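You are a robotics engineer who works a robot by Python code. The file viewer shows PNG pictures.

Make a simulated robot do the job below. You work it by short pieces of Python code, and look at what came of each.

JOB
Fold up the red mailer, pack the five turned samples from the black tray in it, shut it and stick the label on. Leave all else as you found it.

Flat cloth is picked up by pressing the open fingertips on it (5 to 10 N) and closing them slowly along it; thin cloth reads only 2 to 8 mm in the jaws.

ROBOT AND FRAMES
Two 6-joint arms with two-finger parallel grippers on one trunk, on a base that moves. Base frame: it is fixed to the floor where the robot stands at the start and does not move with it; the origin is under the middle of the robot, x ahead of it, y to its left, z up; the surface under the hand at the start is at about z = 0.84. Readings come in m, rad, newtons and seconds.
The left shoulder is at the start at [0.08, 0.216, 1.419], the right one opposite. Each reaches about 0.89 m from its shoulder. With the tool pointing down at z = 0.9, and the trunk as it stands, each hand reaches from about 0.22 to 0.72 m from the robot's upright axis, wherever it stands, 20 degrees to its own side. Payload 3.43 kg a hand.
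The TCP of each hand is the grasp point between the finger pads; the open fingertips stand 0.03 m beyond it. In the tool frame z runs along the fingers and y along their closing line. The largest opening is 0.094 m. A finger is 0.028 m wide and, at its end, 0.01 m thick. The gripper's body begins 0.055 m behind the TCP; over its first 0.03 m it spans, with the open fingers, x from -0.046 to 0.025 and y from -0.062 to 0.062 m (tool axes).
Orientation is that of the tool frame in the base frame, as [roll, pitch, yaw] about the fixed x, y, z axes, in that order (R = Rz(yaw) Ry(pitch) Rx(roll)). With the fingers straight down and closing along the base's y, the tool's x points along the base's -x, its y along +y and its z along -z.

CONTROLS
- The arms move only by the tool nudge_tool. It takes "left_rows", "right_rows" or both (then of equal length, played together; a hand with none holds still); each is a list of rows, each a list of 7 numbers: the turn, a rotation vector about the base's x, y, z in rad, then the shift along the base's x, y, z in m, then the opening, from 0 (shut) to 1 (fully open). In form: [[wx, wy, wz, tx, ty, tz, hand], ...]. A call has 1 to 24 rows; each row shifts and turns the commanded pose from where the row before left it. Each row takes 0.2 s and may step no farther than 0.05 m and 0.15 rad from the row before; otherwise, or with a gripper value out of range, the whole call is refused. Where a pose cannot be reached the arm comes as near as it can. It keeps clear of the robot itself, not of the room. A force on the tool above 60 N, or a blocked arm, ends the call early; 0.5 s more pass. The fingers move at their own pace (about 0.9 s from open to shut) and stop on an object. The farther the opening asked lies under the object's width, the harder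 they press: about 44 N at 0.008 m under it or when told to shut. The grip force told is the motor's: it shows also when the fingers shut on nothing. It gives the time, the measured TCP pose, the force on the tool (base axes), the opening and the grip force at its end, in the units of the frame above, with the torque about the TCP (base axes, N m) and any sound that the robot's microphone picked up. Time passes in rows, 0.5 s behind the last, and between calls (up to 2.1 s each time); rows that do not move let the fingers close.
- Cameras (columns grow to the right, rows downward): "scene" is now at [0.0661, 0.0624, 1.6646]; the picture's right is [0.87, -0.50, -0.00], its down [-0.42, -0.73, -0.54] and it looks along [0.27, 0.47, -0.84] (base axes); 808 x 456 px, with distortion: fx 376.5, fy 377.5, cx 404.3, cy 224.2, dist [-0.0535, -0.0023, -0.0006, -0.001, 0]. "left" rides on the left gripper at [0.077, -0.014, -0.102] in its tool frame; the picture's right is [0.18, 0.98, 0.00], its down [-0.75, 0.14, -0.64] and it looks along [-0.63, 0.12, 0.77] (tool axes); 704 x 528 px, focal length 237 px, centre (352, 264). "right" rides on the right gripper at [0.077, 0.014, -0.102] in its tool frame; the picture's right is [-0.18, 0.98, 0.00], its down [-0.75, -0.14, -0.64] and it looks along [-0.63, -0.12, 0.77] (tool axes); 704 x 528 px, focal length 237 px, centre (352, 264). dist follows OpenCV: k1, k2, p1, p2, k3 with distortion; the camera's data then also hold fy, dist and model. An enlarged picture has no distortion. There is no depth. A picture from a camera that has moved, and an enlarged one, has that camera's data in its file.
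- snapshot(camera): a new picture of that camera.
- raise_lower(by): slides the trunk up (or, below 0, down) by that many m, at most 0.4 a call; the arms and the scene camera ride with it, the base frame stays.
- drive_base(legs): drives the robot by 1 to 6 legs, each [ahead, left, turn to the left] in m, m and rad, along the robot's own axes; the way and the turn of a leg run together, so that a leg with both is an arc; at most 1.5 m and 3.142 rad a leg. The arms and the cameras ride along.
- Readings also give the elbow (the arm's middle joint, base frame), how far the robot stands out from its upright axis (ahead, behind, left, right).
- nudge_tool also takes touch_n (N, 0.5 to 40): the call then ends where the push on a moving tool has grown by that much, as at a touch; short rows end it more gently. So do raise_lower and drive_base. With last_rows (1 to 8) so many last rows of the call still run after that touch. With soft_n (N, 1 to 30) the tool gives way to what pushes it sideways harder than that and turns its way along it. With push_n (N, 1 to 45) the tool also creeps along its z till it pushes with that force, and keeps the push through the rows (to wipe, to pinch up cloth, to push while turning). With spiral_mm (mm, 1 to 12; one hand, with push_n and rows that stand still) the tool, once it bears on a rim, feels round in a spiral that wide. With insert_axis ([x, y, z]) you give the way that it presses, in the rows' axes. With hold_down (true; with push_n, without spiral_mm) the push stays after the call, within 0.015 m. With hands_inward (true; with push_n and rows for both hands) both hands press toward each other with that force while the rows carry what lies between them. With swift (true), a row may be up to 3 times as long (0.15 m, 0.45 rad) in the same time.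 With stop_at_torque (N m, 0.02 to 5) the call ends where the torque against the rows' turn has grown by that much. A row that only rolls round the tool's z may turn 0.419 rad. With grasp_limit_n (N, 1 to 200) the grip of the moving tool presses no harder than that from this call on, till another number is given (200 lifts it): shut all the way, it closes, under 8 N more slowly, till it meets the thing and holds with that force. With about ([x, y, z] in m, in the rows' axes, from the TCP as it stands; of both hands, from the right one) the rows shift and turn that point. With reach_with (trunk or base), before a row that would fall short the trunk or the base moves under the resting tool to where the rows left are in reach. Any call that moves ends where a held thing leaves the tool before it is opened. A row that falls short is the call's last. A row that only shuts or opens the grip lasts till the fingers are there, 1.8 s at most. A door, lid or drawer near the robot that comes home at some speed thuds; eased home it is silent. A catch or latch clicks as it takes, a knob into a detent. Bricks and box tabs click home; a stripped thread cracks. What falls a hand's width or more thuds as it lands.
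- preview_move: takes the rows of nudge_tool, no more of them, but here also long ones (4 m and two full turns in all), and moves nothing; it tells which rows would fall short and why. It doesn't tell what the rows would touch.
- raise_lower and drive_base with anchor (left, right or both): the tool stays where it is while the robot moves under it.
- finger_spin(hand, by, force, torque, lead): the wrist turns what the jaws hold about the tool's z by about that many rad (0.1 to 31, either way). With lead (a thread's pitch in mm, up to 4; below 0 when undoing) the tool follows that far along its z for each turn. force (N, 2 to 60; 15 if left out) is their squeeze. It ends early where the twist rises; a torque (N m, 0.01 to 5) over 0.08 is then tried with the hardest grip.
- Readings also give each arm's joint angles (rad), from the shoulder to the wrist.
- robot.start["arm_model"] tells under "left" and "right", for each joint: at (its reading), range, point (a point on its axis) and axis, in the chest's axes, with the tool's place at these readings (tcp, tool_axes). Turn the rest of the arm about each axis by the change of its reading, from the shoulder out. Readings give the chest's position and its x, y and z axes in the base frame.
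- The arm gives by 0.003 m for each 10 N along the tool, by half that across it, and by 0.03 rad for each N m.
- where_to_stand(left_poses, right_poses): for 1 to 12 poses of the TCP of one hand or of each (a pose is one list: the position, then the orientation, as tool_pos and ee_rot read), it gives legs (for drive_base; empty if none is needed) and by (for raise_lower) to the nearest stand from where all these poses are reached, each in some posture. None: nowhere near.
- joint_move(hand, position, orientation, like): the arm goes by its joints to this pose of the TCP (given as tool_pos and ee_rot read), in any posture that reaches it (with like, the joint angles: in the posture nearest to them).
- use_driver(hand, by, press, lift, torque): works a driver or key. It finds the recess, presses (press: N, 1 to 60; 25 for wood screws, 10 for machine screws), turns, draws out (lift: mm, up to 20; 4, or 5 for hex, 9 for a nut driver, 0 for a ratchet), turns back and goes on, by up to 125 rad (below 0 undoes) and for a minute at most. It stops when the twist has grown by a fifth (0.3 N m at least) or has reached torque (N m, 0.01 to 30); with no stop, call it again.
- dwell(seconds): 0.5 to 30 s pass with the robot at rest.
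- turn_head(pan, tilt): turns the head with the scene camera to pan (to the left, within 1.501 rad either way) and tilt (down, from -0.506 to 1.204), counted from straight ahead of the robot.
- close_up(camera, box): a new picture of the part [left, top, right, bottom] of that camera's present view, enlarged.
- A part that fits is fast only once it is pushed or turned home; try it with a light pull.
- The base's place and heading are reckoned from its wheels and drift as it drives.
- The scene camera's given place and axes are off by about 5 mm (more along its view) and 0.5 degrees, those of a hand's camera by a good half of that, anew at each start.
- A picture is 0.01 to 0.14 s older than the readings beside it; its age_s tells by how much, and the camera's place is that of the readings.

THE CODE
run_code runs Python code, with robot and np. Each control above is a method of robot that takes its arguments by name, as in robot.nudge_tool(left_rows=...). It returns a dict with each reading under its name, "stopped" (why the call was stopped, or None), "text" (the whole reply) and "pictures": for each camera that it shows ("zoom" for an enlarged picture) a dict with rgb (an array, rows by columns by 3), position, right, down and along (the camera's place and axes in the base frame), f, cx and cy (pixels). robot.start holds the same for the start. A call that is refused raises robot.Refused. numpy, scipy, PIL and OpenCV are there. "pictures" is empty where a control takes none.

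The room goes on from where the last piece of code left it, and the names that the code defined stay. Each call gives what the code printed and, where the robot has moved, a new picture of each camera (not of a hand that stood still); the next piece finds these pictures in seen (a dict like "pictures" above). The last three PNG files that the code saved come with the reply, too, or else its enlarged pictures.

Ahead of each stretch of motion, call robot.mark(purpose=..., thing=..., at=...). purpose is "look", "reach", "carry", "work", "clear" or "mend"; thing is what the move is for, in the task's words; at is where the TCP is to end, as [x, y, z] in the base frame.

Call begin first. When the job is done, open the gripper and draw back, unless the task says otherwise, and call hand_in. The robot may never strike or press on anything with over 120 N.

Request:
begin()

```text
The code runs in /workdir/runs/start0.
clock: 0.0
left_tool_pos: [0.355, 0.4522, 0.9506]
left_ee_rot: [-3.141, 0.0, 3.141]
left_force: [0.0, 0.2, 0.3]
left_ft_torque: [0.0, 0.01, 0.01]
left_opening: 0.0939
left_finger_force: 0.0
left_joint angles: [0.71, 0.061, 0.0, 1.936, 0.0, -1.997, -0.71]
left_elbow: [0.1248, 0.2546, 1.0581]
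right_tool_pos: [0.536, 0.0736, 0.9511]
right_ee_rot: [3.141, 0.001, 3.14]
right_force: [-0.1, -0.6, 0.6]
right_ft_torque: [-0.01, 0.01, -0.01]
right_opening: 0.0939
right_finger_force: 0.0
right_joint angles: [-0.565, 0.552, 0.0, 1.222, 0.0, -1.772, 0.565]
right_elbow: [0.2688, -0.0984, 1.1294]
trunk travel left (down, up): [-0.75, 0.09]
robot x, y, heading: [0.0004, 0.0011, -0.001]
stands out: [0.589, 0.332, 0.515, 0.312]
chest position: [-0.0003, -0.0002, 1.4182]
chest axes: [[1.0, 0.0, -0.0002], [0.0, 1.0, -0.0001], [0.0002, 0.0001, 1.0]]
head pan, tilt: [1.049, 0.997]
at 0 s; pictures: scene, right, left
```

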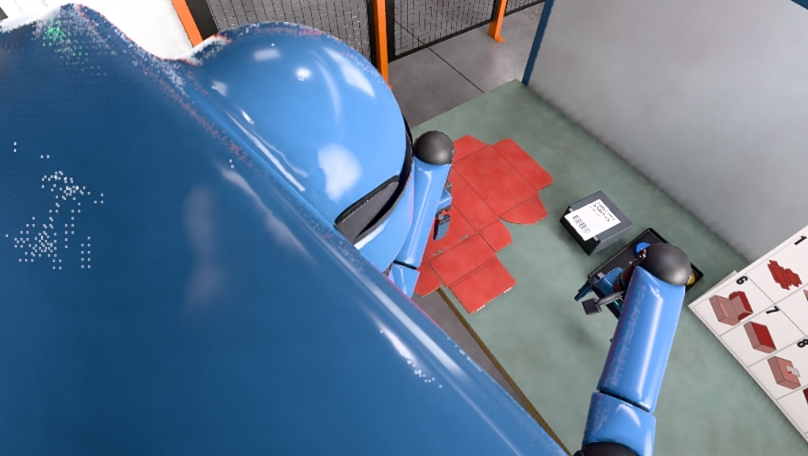

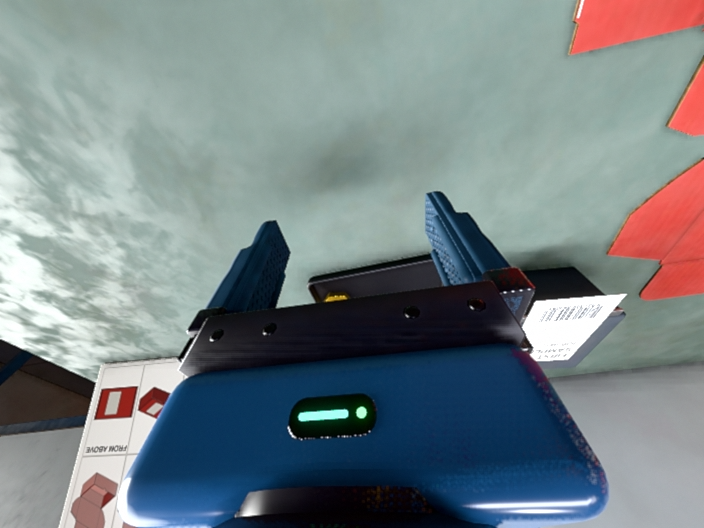

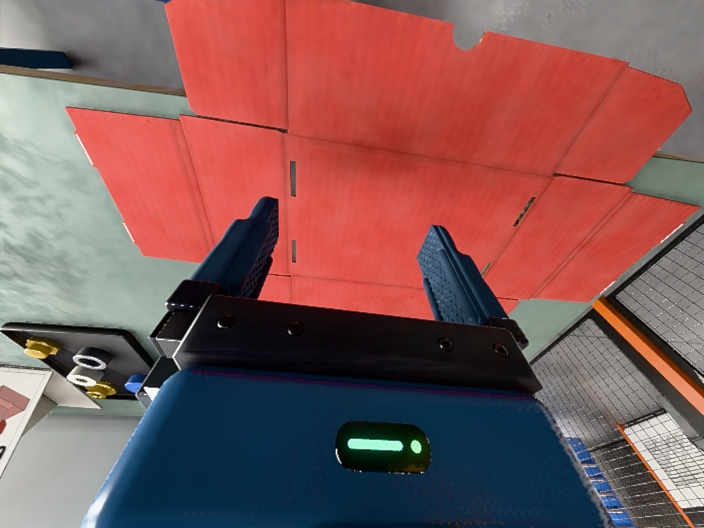

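```python
import numpy as np, cv2
from PIL import Image
print(robot.start.keys())
print(robot.start['arm_model'])
for k,p in robot.start['pictures'].items():
    print(k,{a:(b if a!='rgb' else b.shape) for a,b in p.items()})
r=robot.close_up(camera='scene',box=[380,100,600,330])
print(r['text'])
Image.fromarray(r['pictures']['zoom']['rgb']).save('z1.png')
r=robot.close_up(camera='scene',box=[660,200,808,456])
Image.fromarray(r['pictures']['zoom']['rgb']).save('z2.png')
r=robot.close_up(camera='scene',box=[540,170,720,330])
Image.fromarray(r['pictures']['zoom']['rgb']).save('z3.png')
```

```text
dict_keys(['stopped', 'text', 'clock', 'left_tool_pos', 'left_ee_rot', 'left_force', 'left_ft_torque', 'left_opening', 'left_finger_force', 'left_joint angles', 'left_elbow', 'right_tool_pos', 'right_ee_rot', 'right_force', 'right_ft_torque', 'right_opening', 'right_finger_force', 'right_joint angles', 'right_elbow', 'trunk travel left (down, up)', 'robot x, y, heading', 'stands out', 'chest position', 'chest axes', 'head pan, tilt', 'pictures', 'arm_model'])
{'left': {'at': [0.71052, 0.06074, 0.0, 1.93557, 0.0, -1.99631, -0.71035], 'range': [[-1.8675, 1.8675], [-1.15192, 2.16421], [0.0, 0.0], [0.03491, 2.56563], [-2.86234, 2.86234], [-2.00713, 2.00713], [-3.00197, 3.00197]], 'point': [[0.0797, 0.2155, 0.1021], [0.0797, 0.2155, 0.0002], [0.0847, 0.2198, -0.1083], [0.1245, 0.254, -0.3593], [0.2062, 0.3243, -0.351], [0.3553, 0.4526, -0.2618], [0.3553, 0.4526, -0.3318]], 'axis': [[-0.0002, -0.0001, 1.0], [0.6522, -0.7581, 0.0001], [0.0, 0.0, 0.0], [0.6522, -0.7581, 0.0001], [-0.6904, -0.594, -0.413], [0.6522, -0.758, 0.0], [-0.0002, -0.0002, 1.0]], 'slides': [False, False, False, False, False, False, False], 'tcp': [0.3554, 0.4526, -0.4668], 'tool_axes': [[-1.0, -0.0001, -0.0002], [-0.0001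, 1.0, 0.0002], [0.0002, 0.0002, -1.0]]}, 'right': {'at': [-0.56479, 0.551, 0.0, 1.22121, 0.0, -1.77221, 0.56479], 'range': [[-1.8675, 1.8675], [-1.15192, 2.16421], [0.0, 0.0], [0.03491, 2.56563], [-2.86234, 2.86234], [-2.00713, 2.00713], [-3.00197, 3.00197]], 'point': [[0.0797, -0.2158, 0.1021], [0.0797, -0.2158, 0.0002], [0.1278, -0.1853, -0.0924], [0.2667, -0.0973, -0.2892], [0.357, -0.0401, -0.3051], [0.5358, 0.0732, -0.2618], [0.5358, 0.0732, -0.3318]], 'axis': [[0.0002, 0.0001, -1.0], [0.5352, -0.8447, 0.0], [0.0, 0.0, 0.0], [0.5352, -0.8447, 0.0], [0.8276, 0.5244, 0.2003], [0.5352, -0.8447, 0.0001], [0.0002, 0.0001, -1.0]], 'slides': [False, False, False, False, False, False, False], 'tcp': [0.5358, 0.0732, -0.4668], 'tool_axes': [[-1.0, 0.0, -0.0002], [0.0, 1.0, 0.0001], [0.0002, 0.0001, -1.0]]}}
scene {'position': array([0.0661, 0.0624, 1.6646]), 'right': array([ 8.673e-01, -4.978e-01, -1.000e-04]), 'down': array([-0.418 , -0.7282, -0.5432]), 'along': array([ 0.2703,  0.4712, -0.8396]), 'f': 376.5, 'cx': 404.3, 'cy': 224.2, 'fy': 377.5, 'dist': array([-0.0535, -0.0023, -0.0006, -0.001 ,  0.    ]), 'model': 'radial', 'age_s': 0.051, 'rgb': (456, 808, 3)}
right {'position': array([0.458 , 0.0881, 1.0528]), 'right': array([ 1.838e-01,  9.830e-01, -2.000e-04]), 'down': array([ 0.7532, -0.1407,  0.6426]), 'along': array([ 0.6316, -0.1182, -0.7662]), 'f': 237.0, 'cx': 352.0, 'cy': 264.0, 'age_s': 0.038, 'rgb': (528, 704, 3)}
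left {'position': array([0.2791, 0.4382, 1.0535]), 'right': array([-0.185 ,  0.9827, -0.0012]), 'down': array([0.7536, 0.1426, 0.6417]), 'along': array([ 0.6308,  0.1177, -0.767 ]), 'f': 237.0, 'cx': 352.0, 'cy': 264.0, 'age_s': 0.037, 'rgb': (528, 704, 3)}
1.94 times; it has an f, cx and cy of its own
at 0 s; pictures: z1.png, z2.png, z3.png
```

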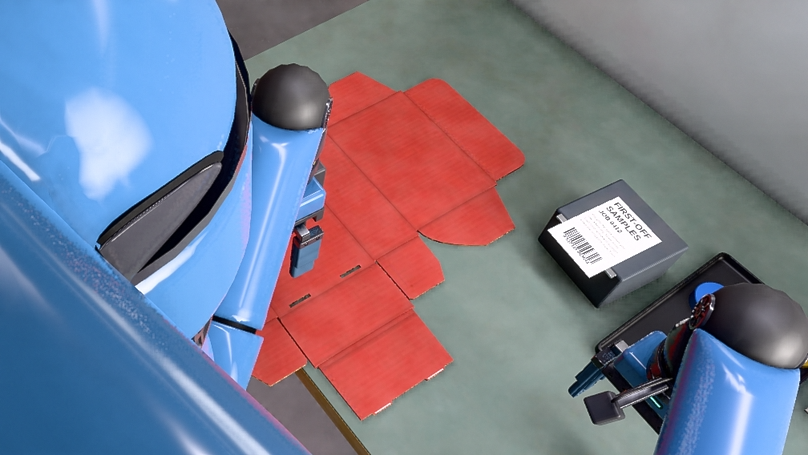

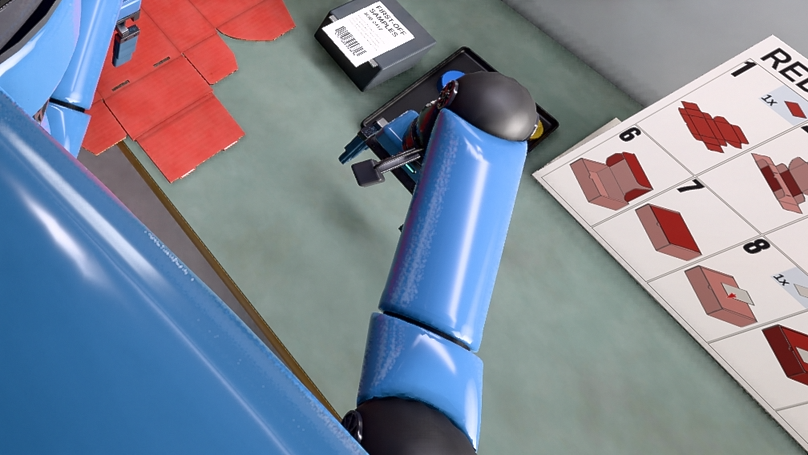

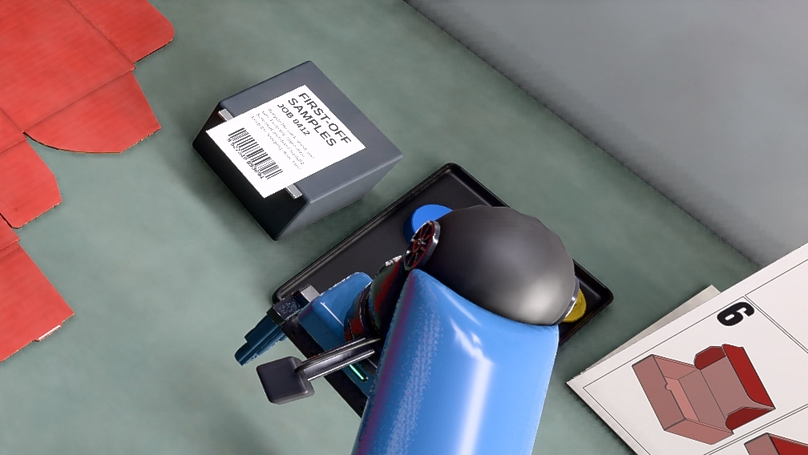

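```python
robot.mark(purpose='look',thing='folding instructions of the red mailer',at=[0.536,0.0736,0.951])
r=robot.turn_head(pan=-0.35,tilt=0.8)
print(r['text'])
```

```text
clock: 1.9
left_tool_pos: [0.355, 0.4522, 0.9506]
left_ee_rot: [-3.141, 0.0, 3.141]
left_force: [1.1, 0.1, -0.6]
left_ft_torque: [-0.01, 0.01, 0.03]
left_opening: 0.0939
left_finger_force: 0.1
left_joint angles: [0.71, 0.061, 0.0, 1.936, 0.0, -1.997, -0.71]
left_elbow: [0.1248, 0.2546, 1.0581]
right_tool_pos: [0.536, 0.0736, 0.9511]
right_ee_rot: [3.141, 0.001, 3.14]
right_force: [0.0, 0.1, -0.1]
right_ft_torque: [0.0, -0.01, 0.03]
right_opening: 0.0939
right_finger_force: 0.1
right_joint angles: [-0.565, 0.552, 0.0, 1.222, 0.0, -1.772, 0.565]
right_elbow: [0.2688, -0.0984, 1.1294]
trunk travel left (down, up): [-0.75, 0.09]
robot x, y, heading: [0.0004, 0.0011, -0.001]
stands out: [0.589, 0.332, 0.515, 0.312]
chest position: [-0.0003, -0.0003, 1.4182]
chest axes: [[1.0, 0.0, -0.0002], [0.0, 1.0, -0.0001], [0.0002, 0.0001, 1.0]]
head pan, tilt: [-0.347, 0.801]
at 2 s; pictures: scene
```

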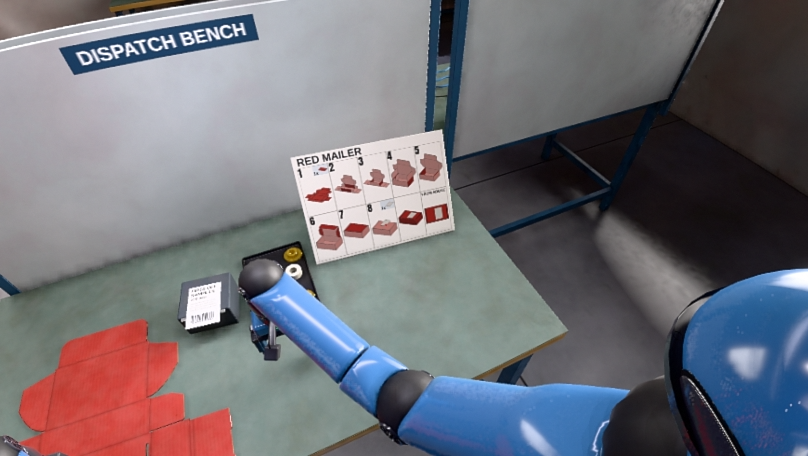

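```python
def zoom(cam,box,name,scale=1):
    r=robot.close_up(camera=cam,box=box)
    p=r['pictures']['zoom']
    im=Image.fromarray(p['rgb'])
    if scale!=1: im=im.resize((int(im.width*scale),int(im.height*scale)),Image.LANCZOS)
    im.save(name)
    return p
S0=seen['scene']
zoom('scene',[285,125,465,270],'z1.png',1.7)
zoom('scene',[295,150,395,215],'z2.png',1.7)
zoom('scene',[360,140,460,205],'z3.png',1.7)
```

```text
at 2 s; pictures: z1.png, z2.png, z3.png
```

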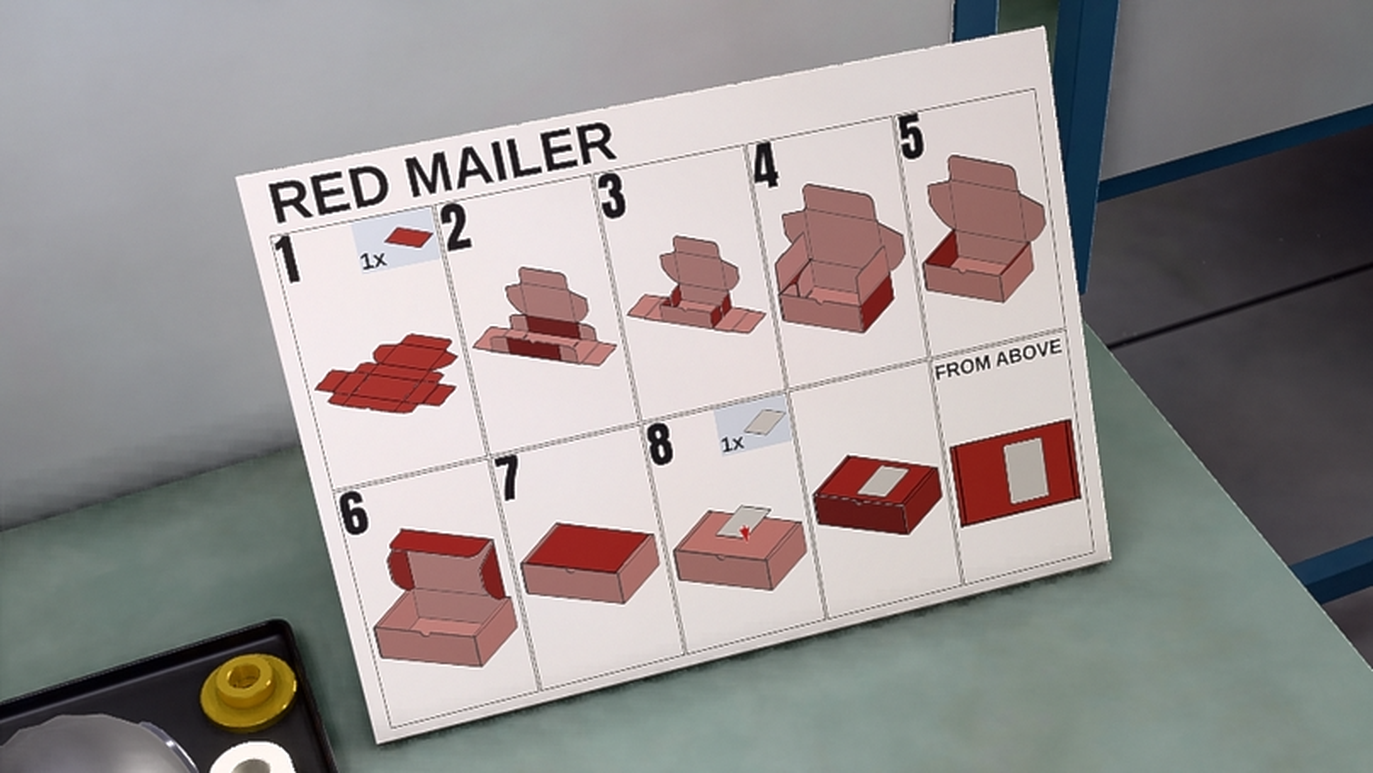

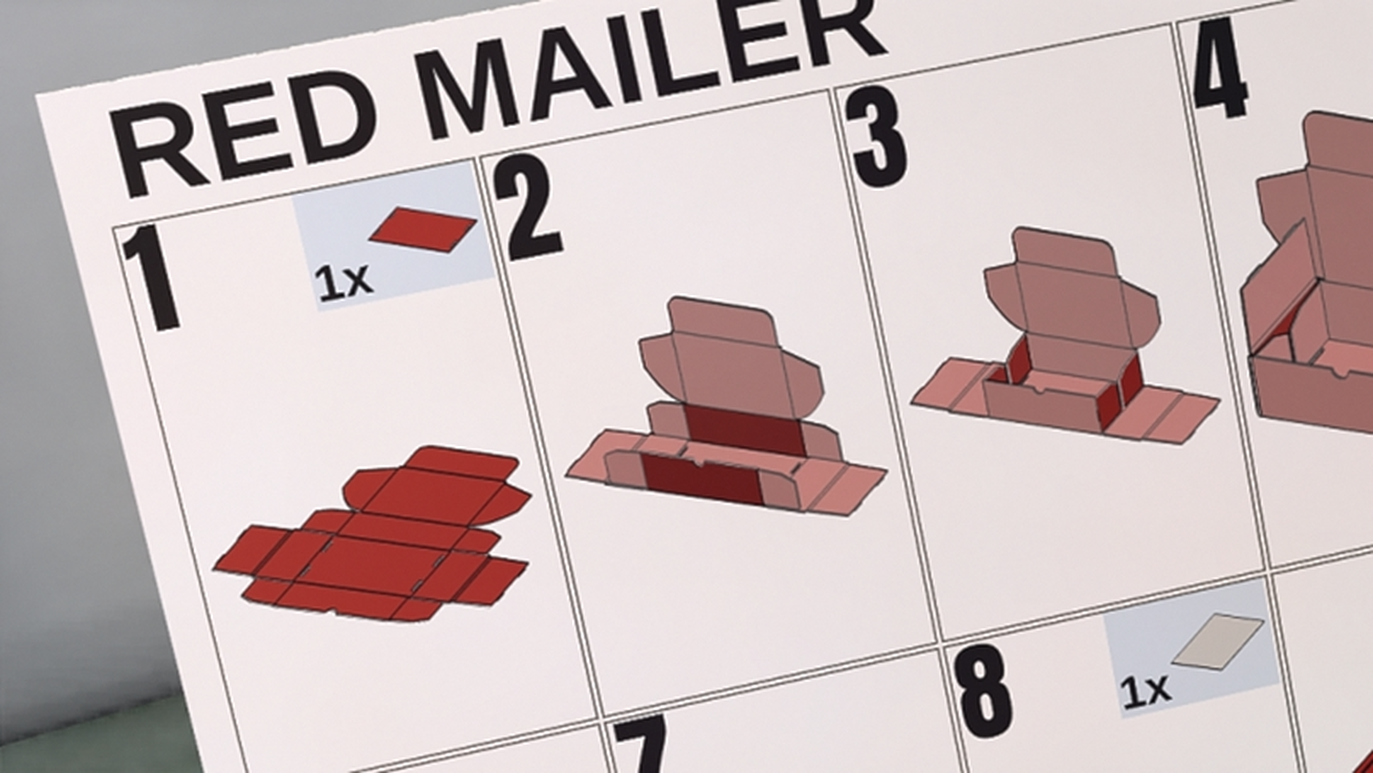

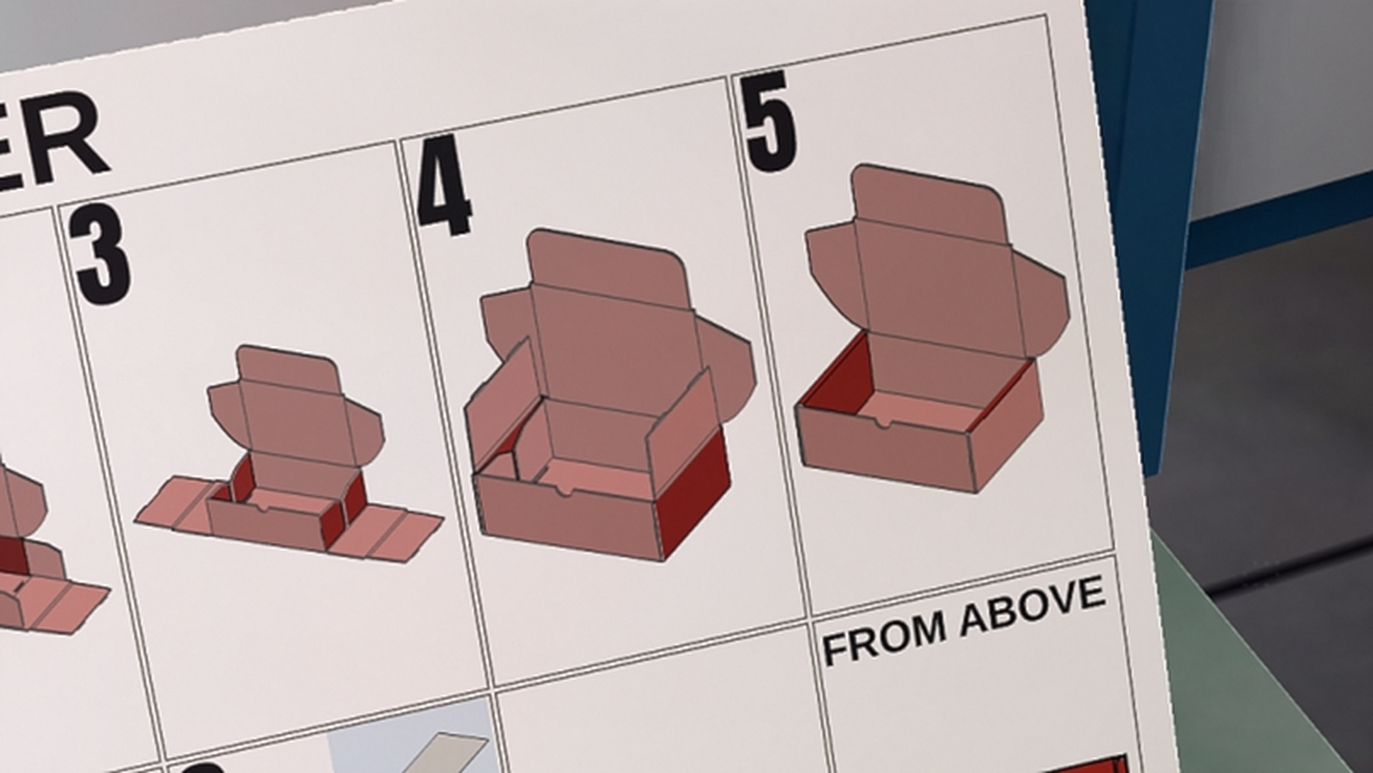

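```python
zoom('scene',[305,200,405,265],'z1.png',1.7)
zoom('scene',[365,185,460,245],'z2.png',1.7)
zoom('scene',[170,230,340,345],'z3.png',1.7)
```

```text
at 2 s; pictures: z1.png, z2.png, z3.png
```

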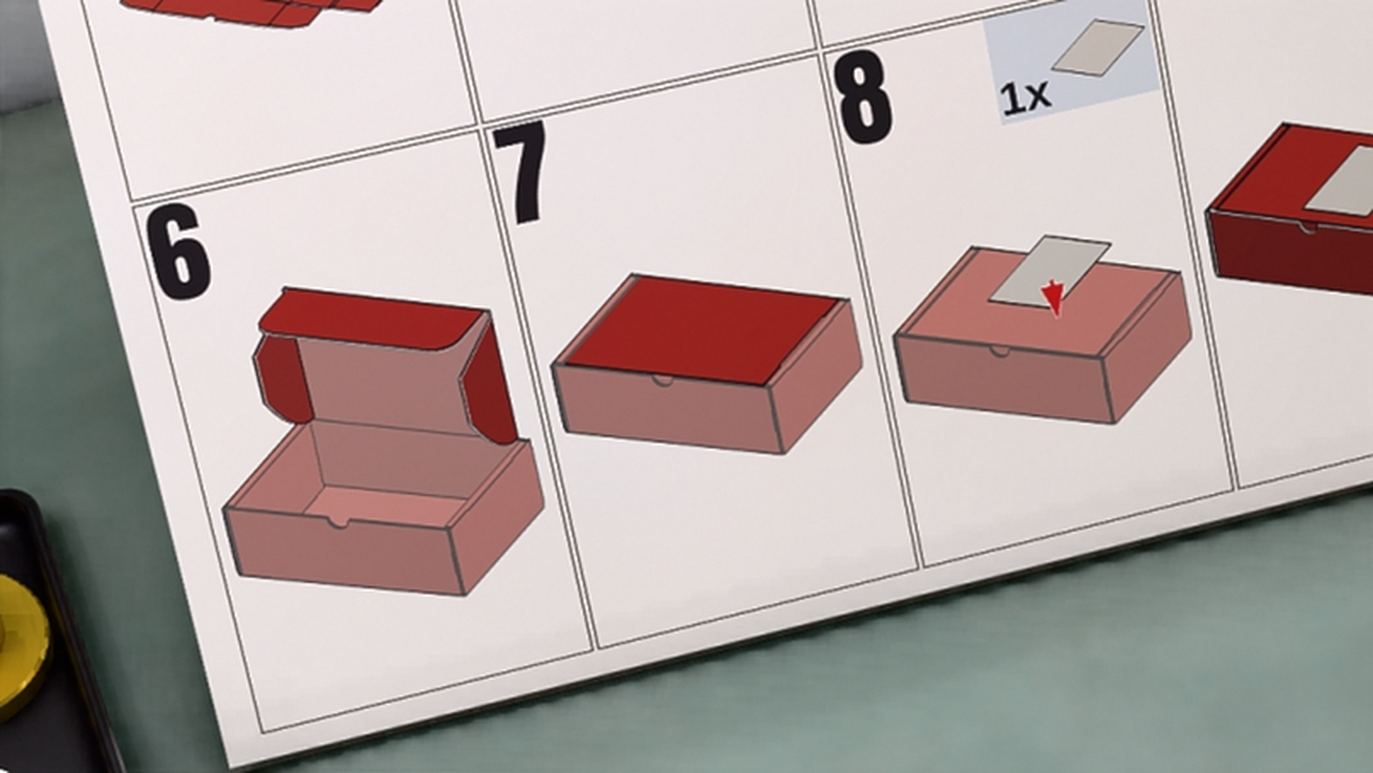

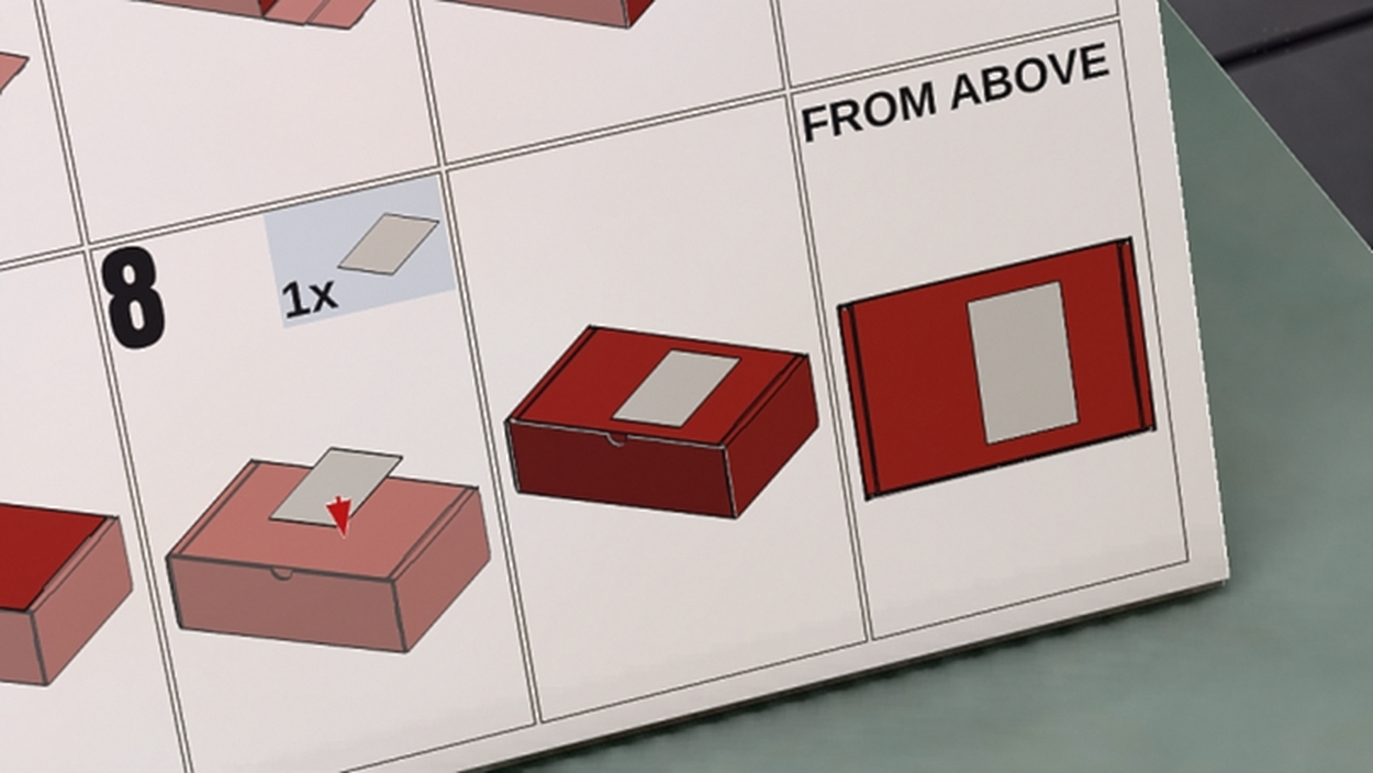

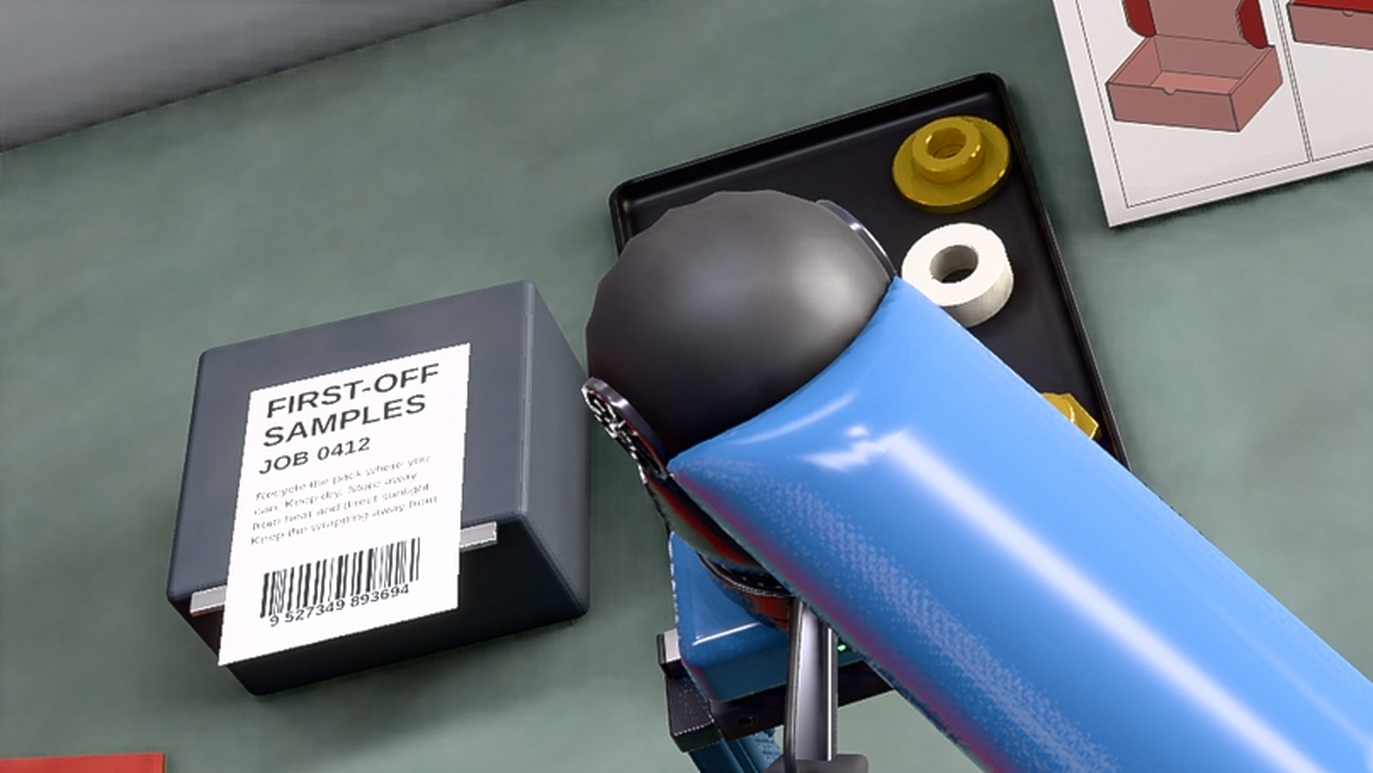

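```python
from scipy.spatial.transform import Rotation as Rot
def proj(p,P):
    P=np.atleast_2d(np.array(P,float))-p['position']
    x=P@p['right']; y=P@p['down']; z=P@p['along']
    x=x/z;y=y/z
    if 'dist' in p and p.get('dist') is not None:
        k1,k2,p1,p2,k3=p['dist']; r2=x*x+y*y
        d=1+k1*r2+k2*r2*r2+k3*r2**3
        x,y=x*d+2*p1*x*y+p2*(r2+2*x*x), y*d+p1*(r2+2*y*y)+2*p2*x*y
    u=p['f']*x+p['cx']; v=p.get('fy',p['f'])*y+p['cy']
    u=np.where(z>0,u,-1e4)
    return np.stack([u,v],-1)
def ray(p,u,v):
    x=(u-p['cx'])/p['f']; y=(v-p['cy'])/p.get('fy',p['f'])
    if 'dist' in p and p.get('dist') is not None:
        q=cv2.undistortPoints(np.array([[[x,y]]],float),np.eye(3),np.array(p['dist'],float))[0,0]; x,y=q
    d=x*p['right']+y*p['down']+p['along']; return d/np.linalg.norm(d)
def bp(p,u,v,z):
    d=ray(p,u,v); return p['position']+d*(z-p['position'][2])/d[2]
def tri(obs):
    A=np.zeros((3,3));b=np.zeros(3)
    for p,u,v in obs:
        d=ray(p,u,v);M=np.eye(3)-np.outer(d,d);A+=M;b+=M@p['position']
    X=np.linalg.solve(A,b)
    return X,[float(np.linalg.norm(np.cross(ray(p,u,v),X-p['position']))) for p,u,v in obs]
def ortho(p,z,xr,yr,res=0.0006,name=None,grid=0.05):
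    xs=np.arange(xr[1],xr[0],-res); ys=np.arange(yr[1],yr[0],-res)
    X,Y=np.meshgrid(xs,ys,indexing='ij')
    uv=proj(p,np.stack([X.ravel(),Y.ravel(),np.full(X.size,z)],-1)).reshape(*X.shape,2).astype(np.float32)
    im=cv2.remap(p['rgb'],uv[...,0],uv[...,1],cv2.INTER_CUBIC).copy()
    if grid:
        for x in np.arange(np.ceil(xr[0]/grid)*grid,xr[1],grid):
            r=int(round((xr[1]-x)/res)); cv2.line(im,(0,r),(12,r),(255,255,0),1); cv2.putText(im,'%.2f'%x,(14,r+4),0,0.4,(255,255,0),1)
            for y in np.arange(np.ceil(yr[0]/grid)*grid,yr[1],grid):
                c=int(round((yr[1]-y)/res)); cv2.drawMarker(im,(c,r),(255,255,0),cv2.MARKER_CROSS,5,1)
        for y in np.arange(np.ceil(yr[0]/grid)*grid,yr[1],grid):
            c=int(round((yr[1]-y)/res)); cv2.putText(im,'%.2f'%y,(c-14,12),0,0.4,(255,255,0),1)
    if name: Image.fromarray(im).save(name)
    return im
P0=robot.start['pictures']
ortho(P0['left'],0.842,(0.15,0.8),(0.1,0.85),name='z1.png')
ortho(P0['scene'],0.842,(0.15,0.9),(-0.2,0.85),res=0.0008,name='z2.png')
ortho(S0,0.842,(0.15,0.9),(-0.4,0.85),res=0.0009,name='z3.png')
```

```text
at 2 s; pictures: z1.png, z2.png, z3.png
```

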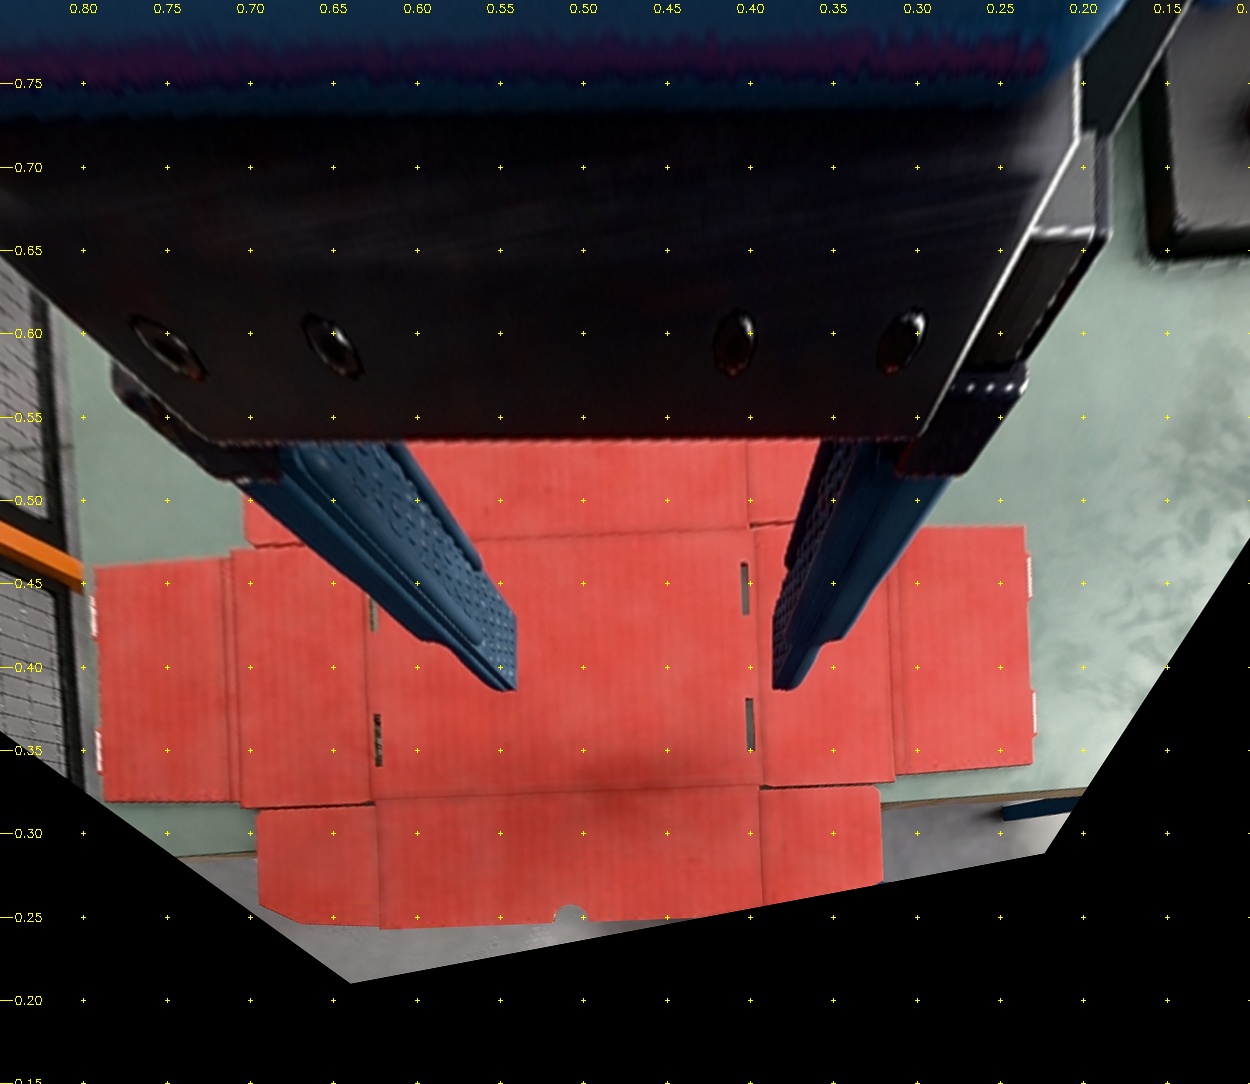

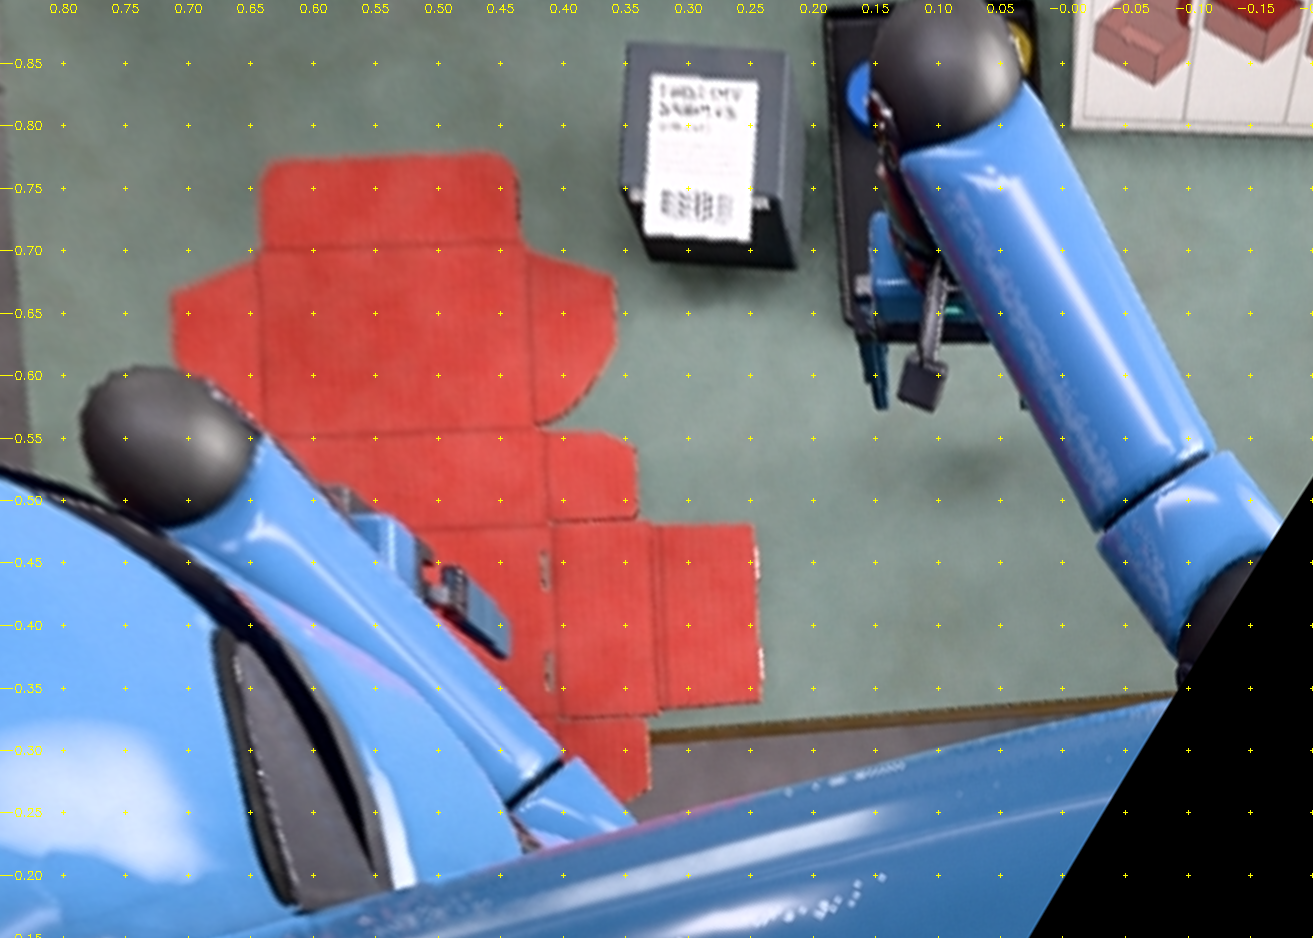

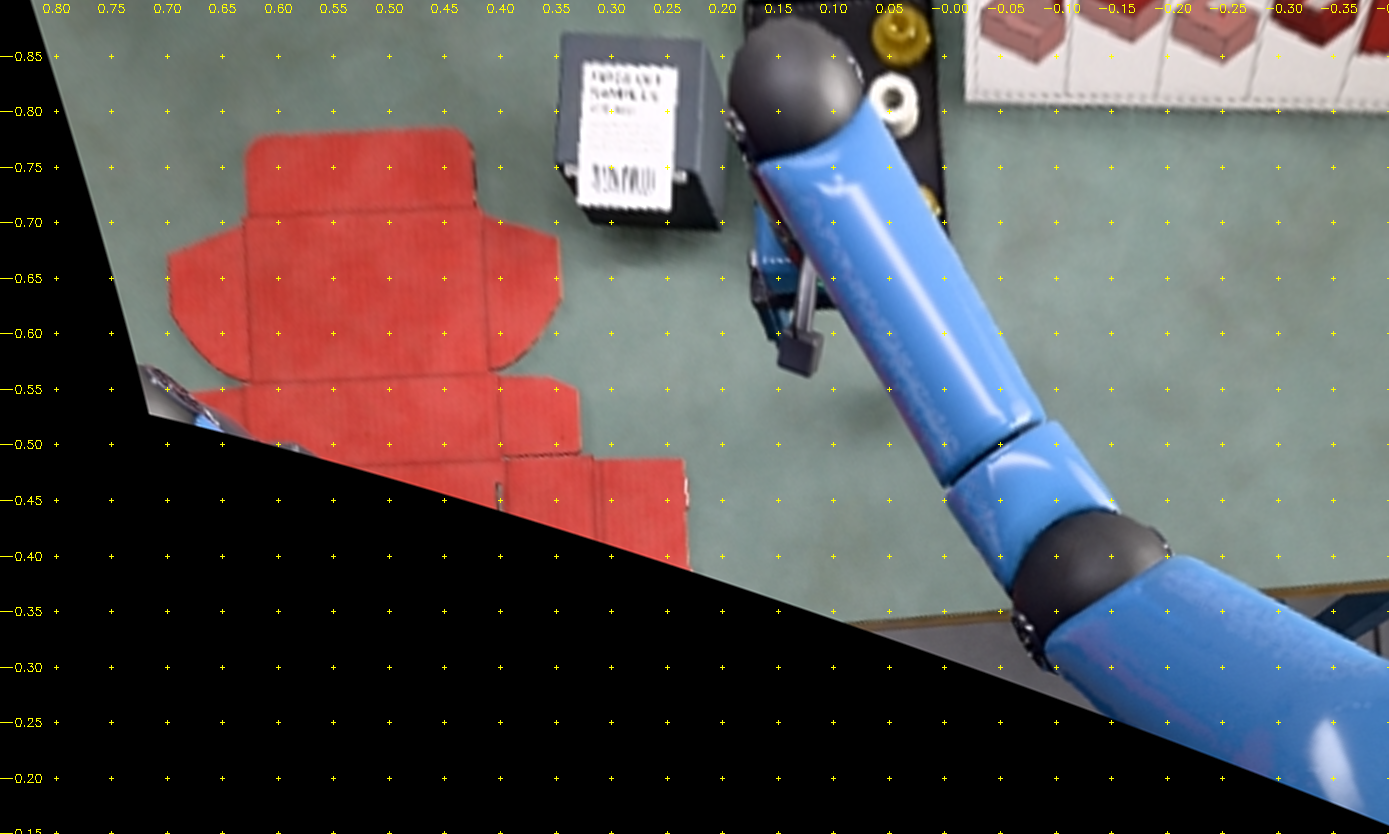

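```python
ZR1=zoom('right',[544,0,704,120],'z1.png',1.7)
ZR2=zoom('right',[504,140,704,370],'z2.png',1.7)
ZL1=zoom('left',[50,80,310,275],'z3.png',1.7)
```

```text
at 2 s; pictures: z1.png, z2.png, z3.png
```

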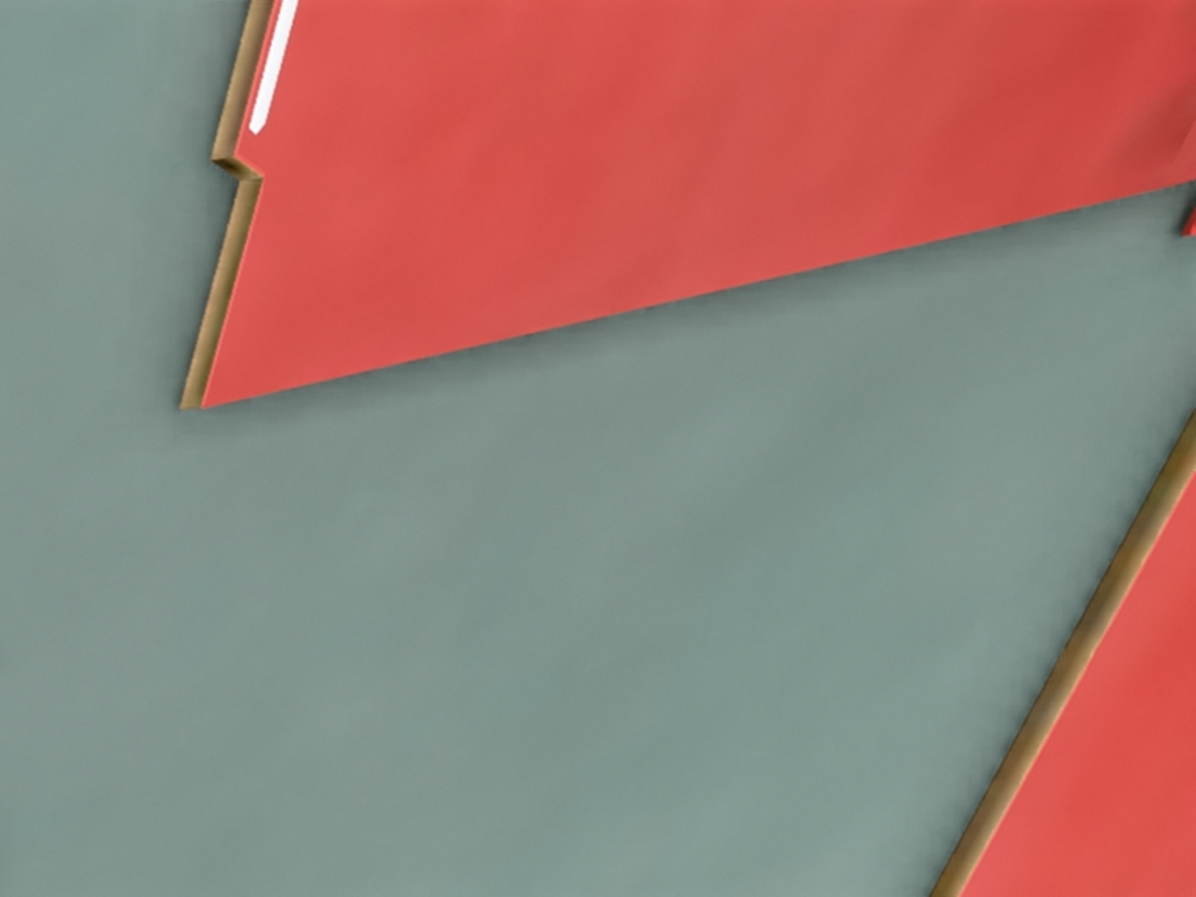

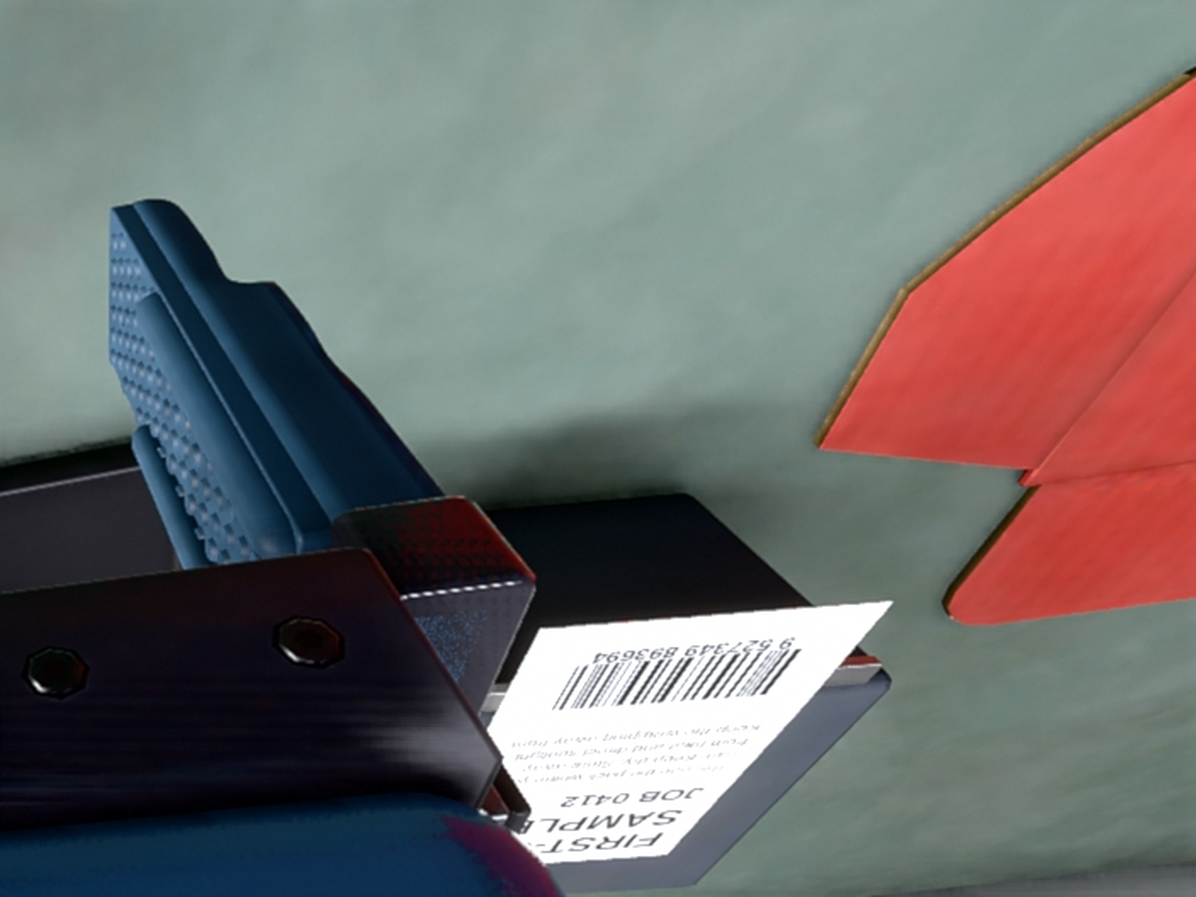

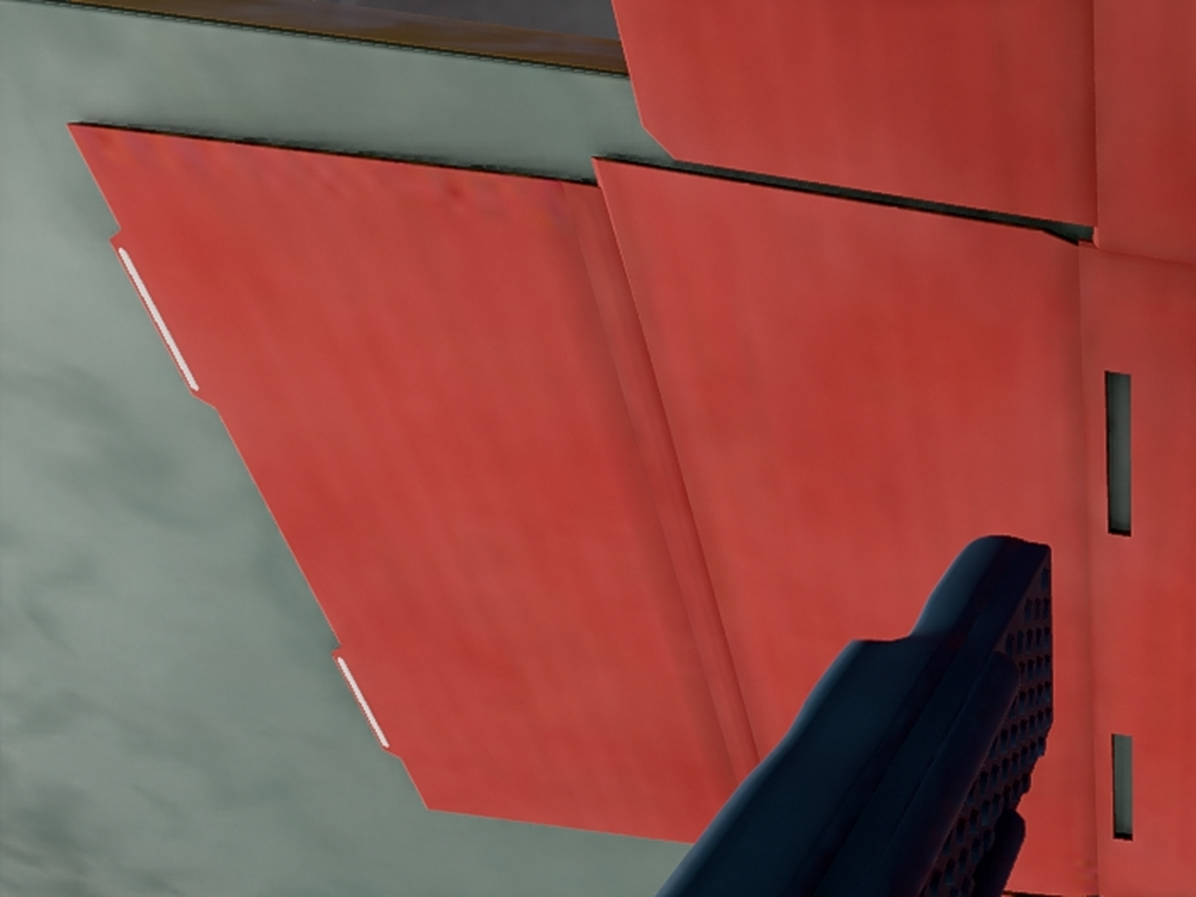

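```python
s=1.7
def zz(p,u,v,s=1.7): return (p,(u+0.5)/s-0.5,(v+0.5)/s-0.5)
print(tri([zz(ZR1,203,407),zz(ZL1,428,808)]))
print(tri([zz(ZR1,262,178),zz(ZL1,401,757)]))
ZL2=zoom('left',[480,120,704,320],'z1.png',1.7)
ZL3=zoom('left',[160,0,400,180],'z2.png',1.7)
ZL4=zoom('left',[420,0,704,213],'z3.png',1.7)
```

```text
(array([0.48194726, 0.23514   , 0.84120686]), [0.002904724608281189, 0.0029047246082811113])
(array([0.46694687, 0.23419859, 0.84101762]), [0.0027701136150736047, 0.002770113615073578])
at 2 s; pictures: z1.png, z2.png, z3.png
```

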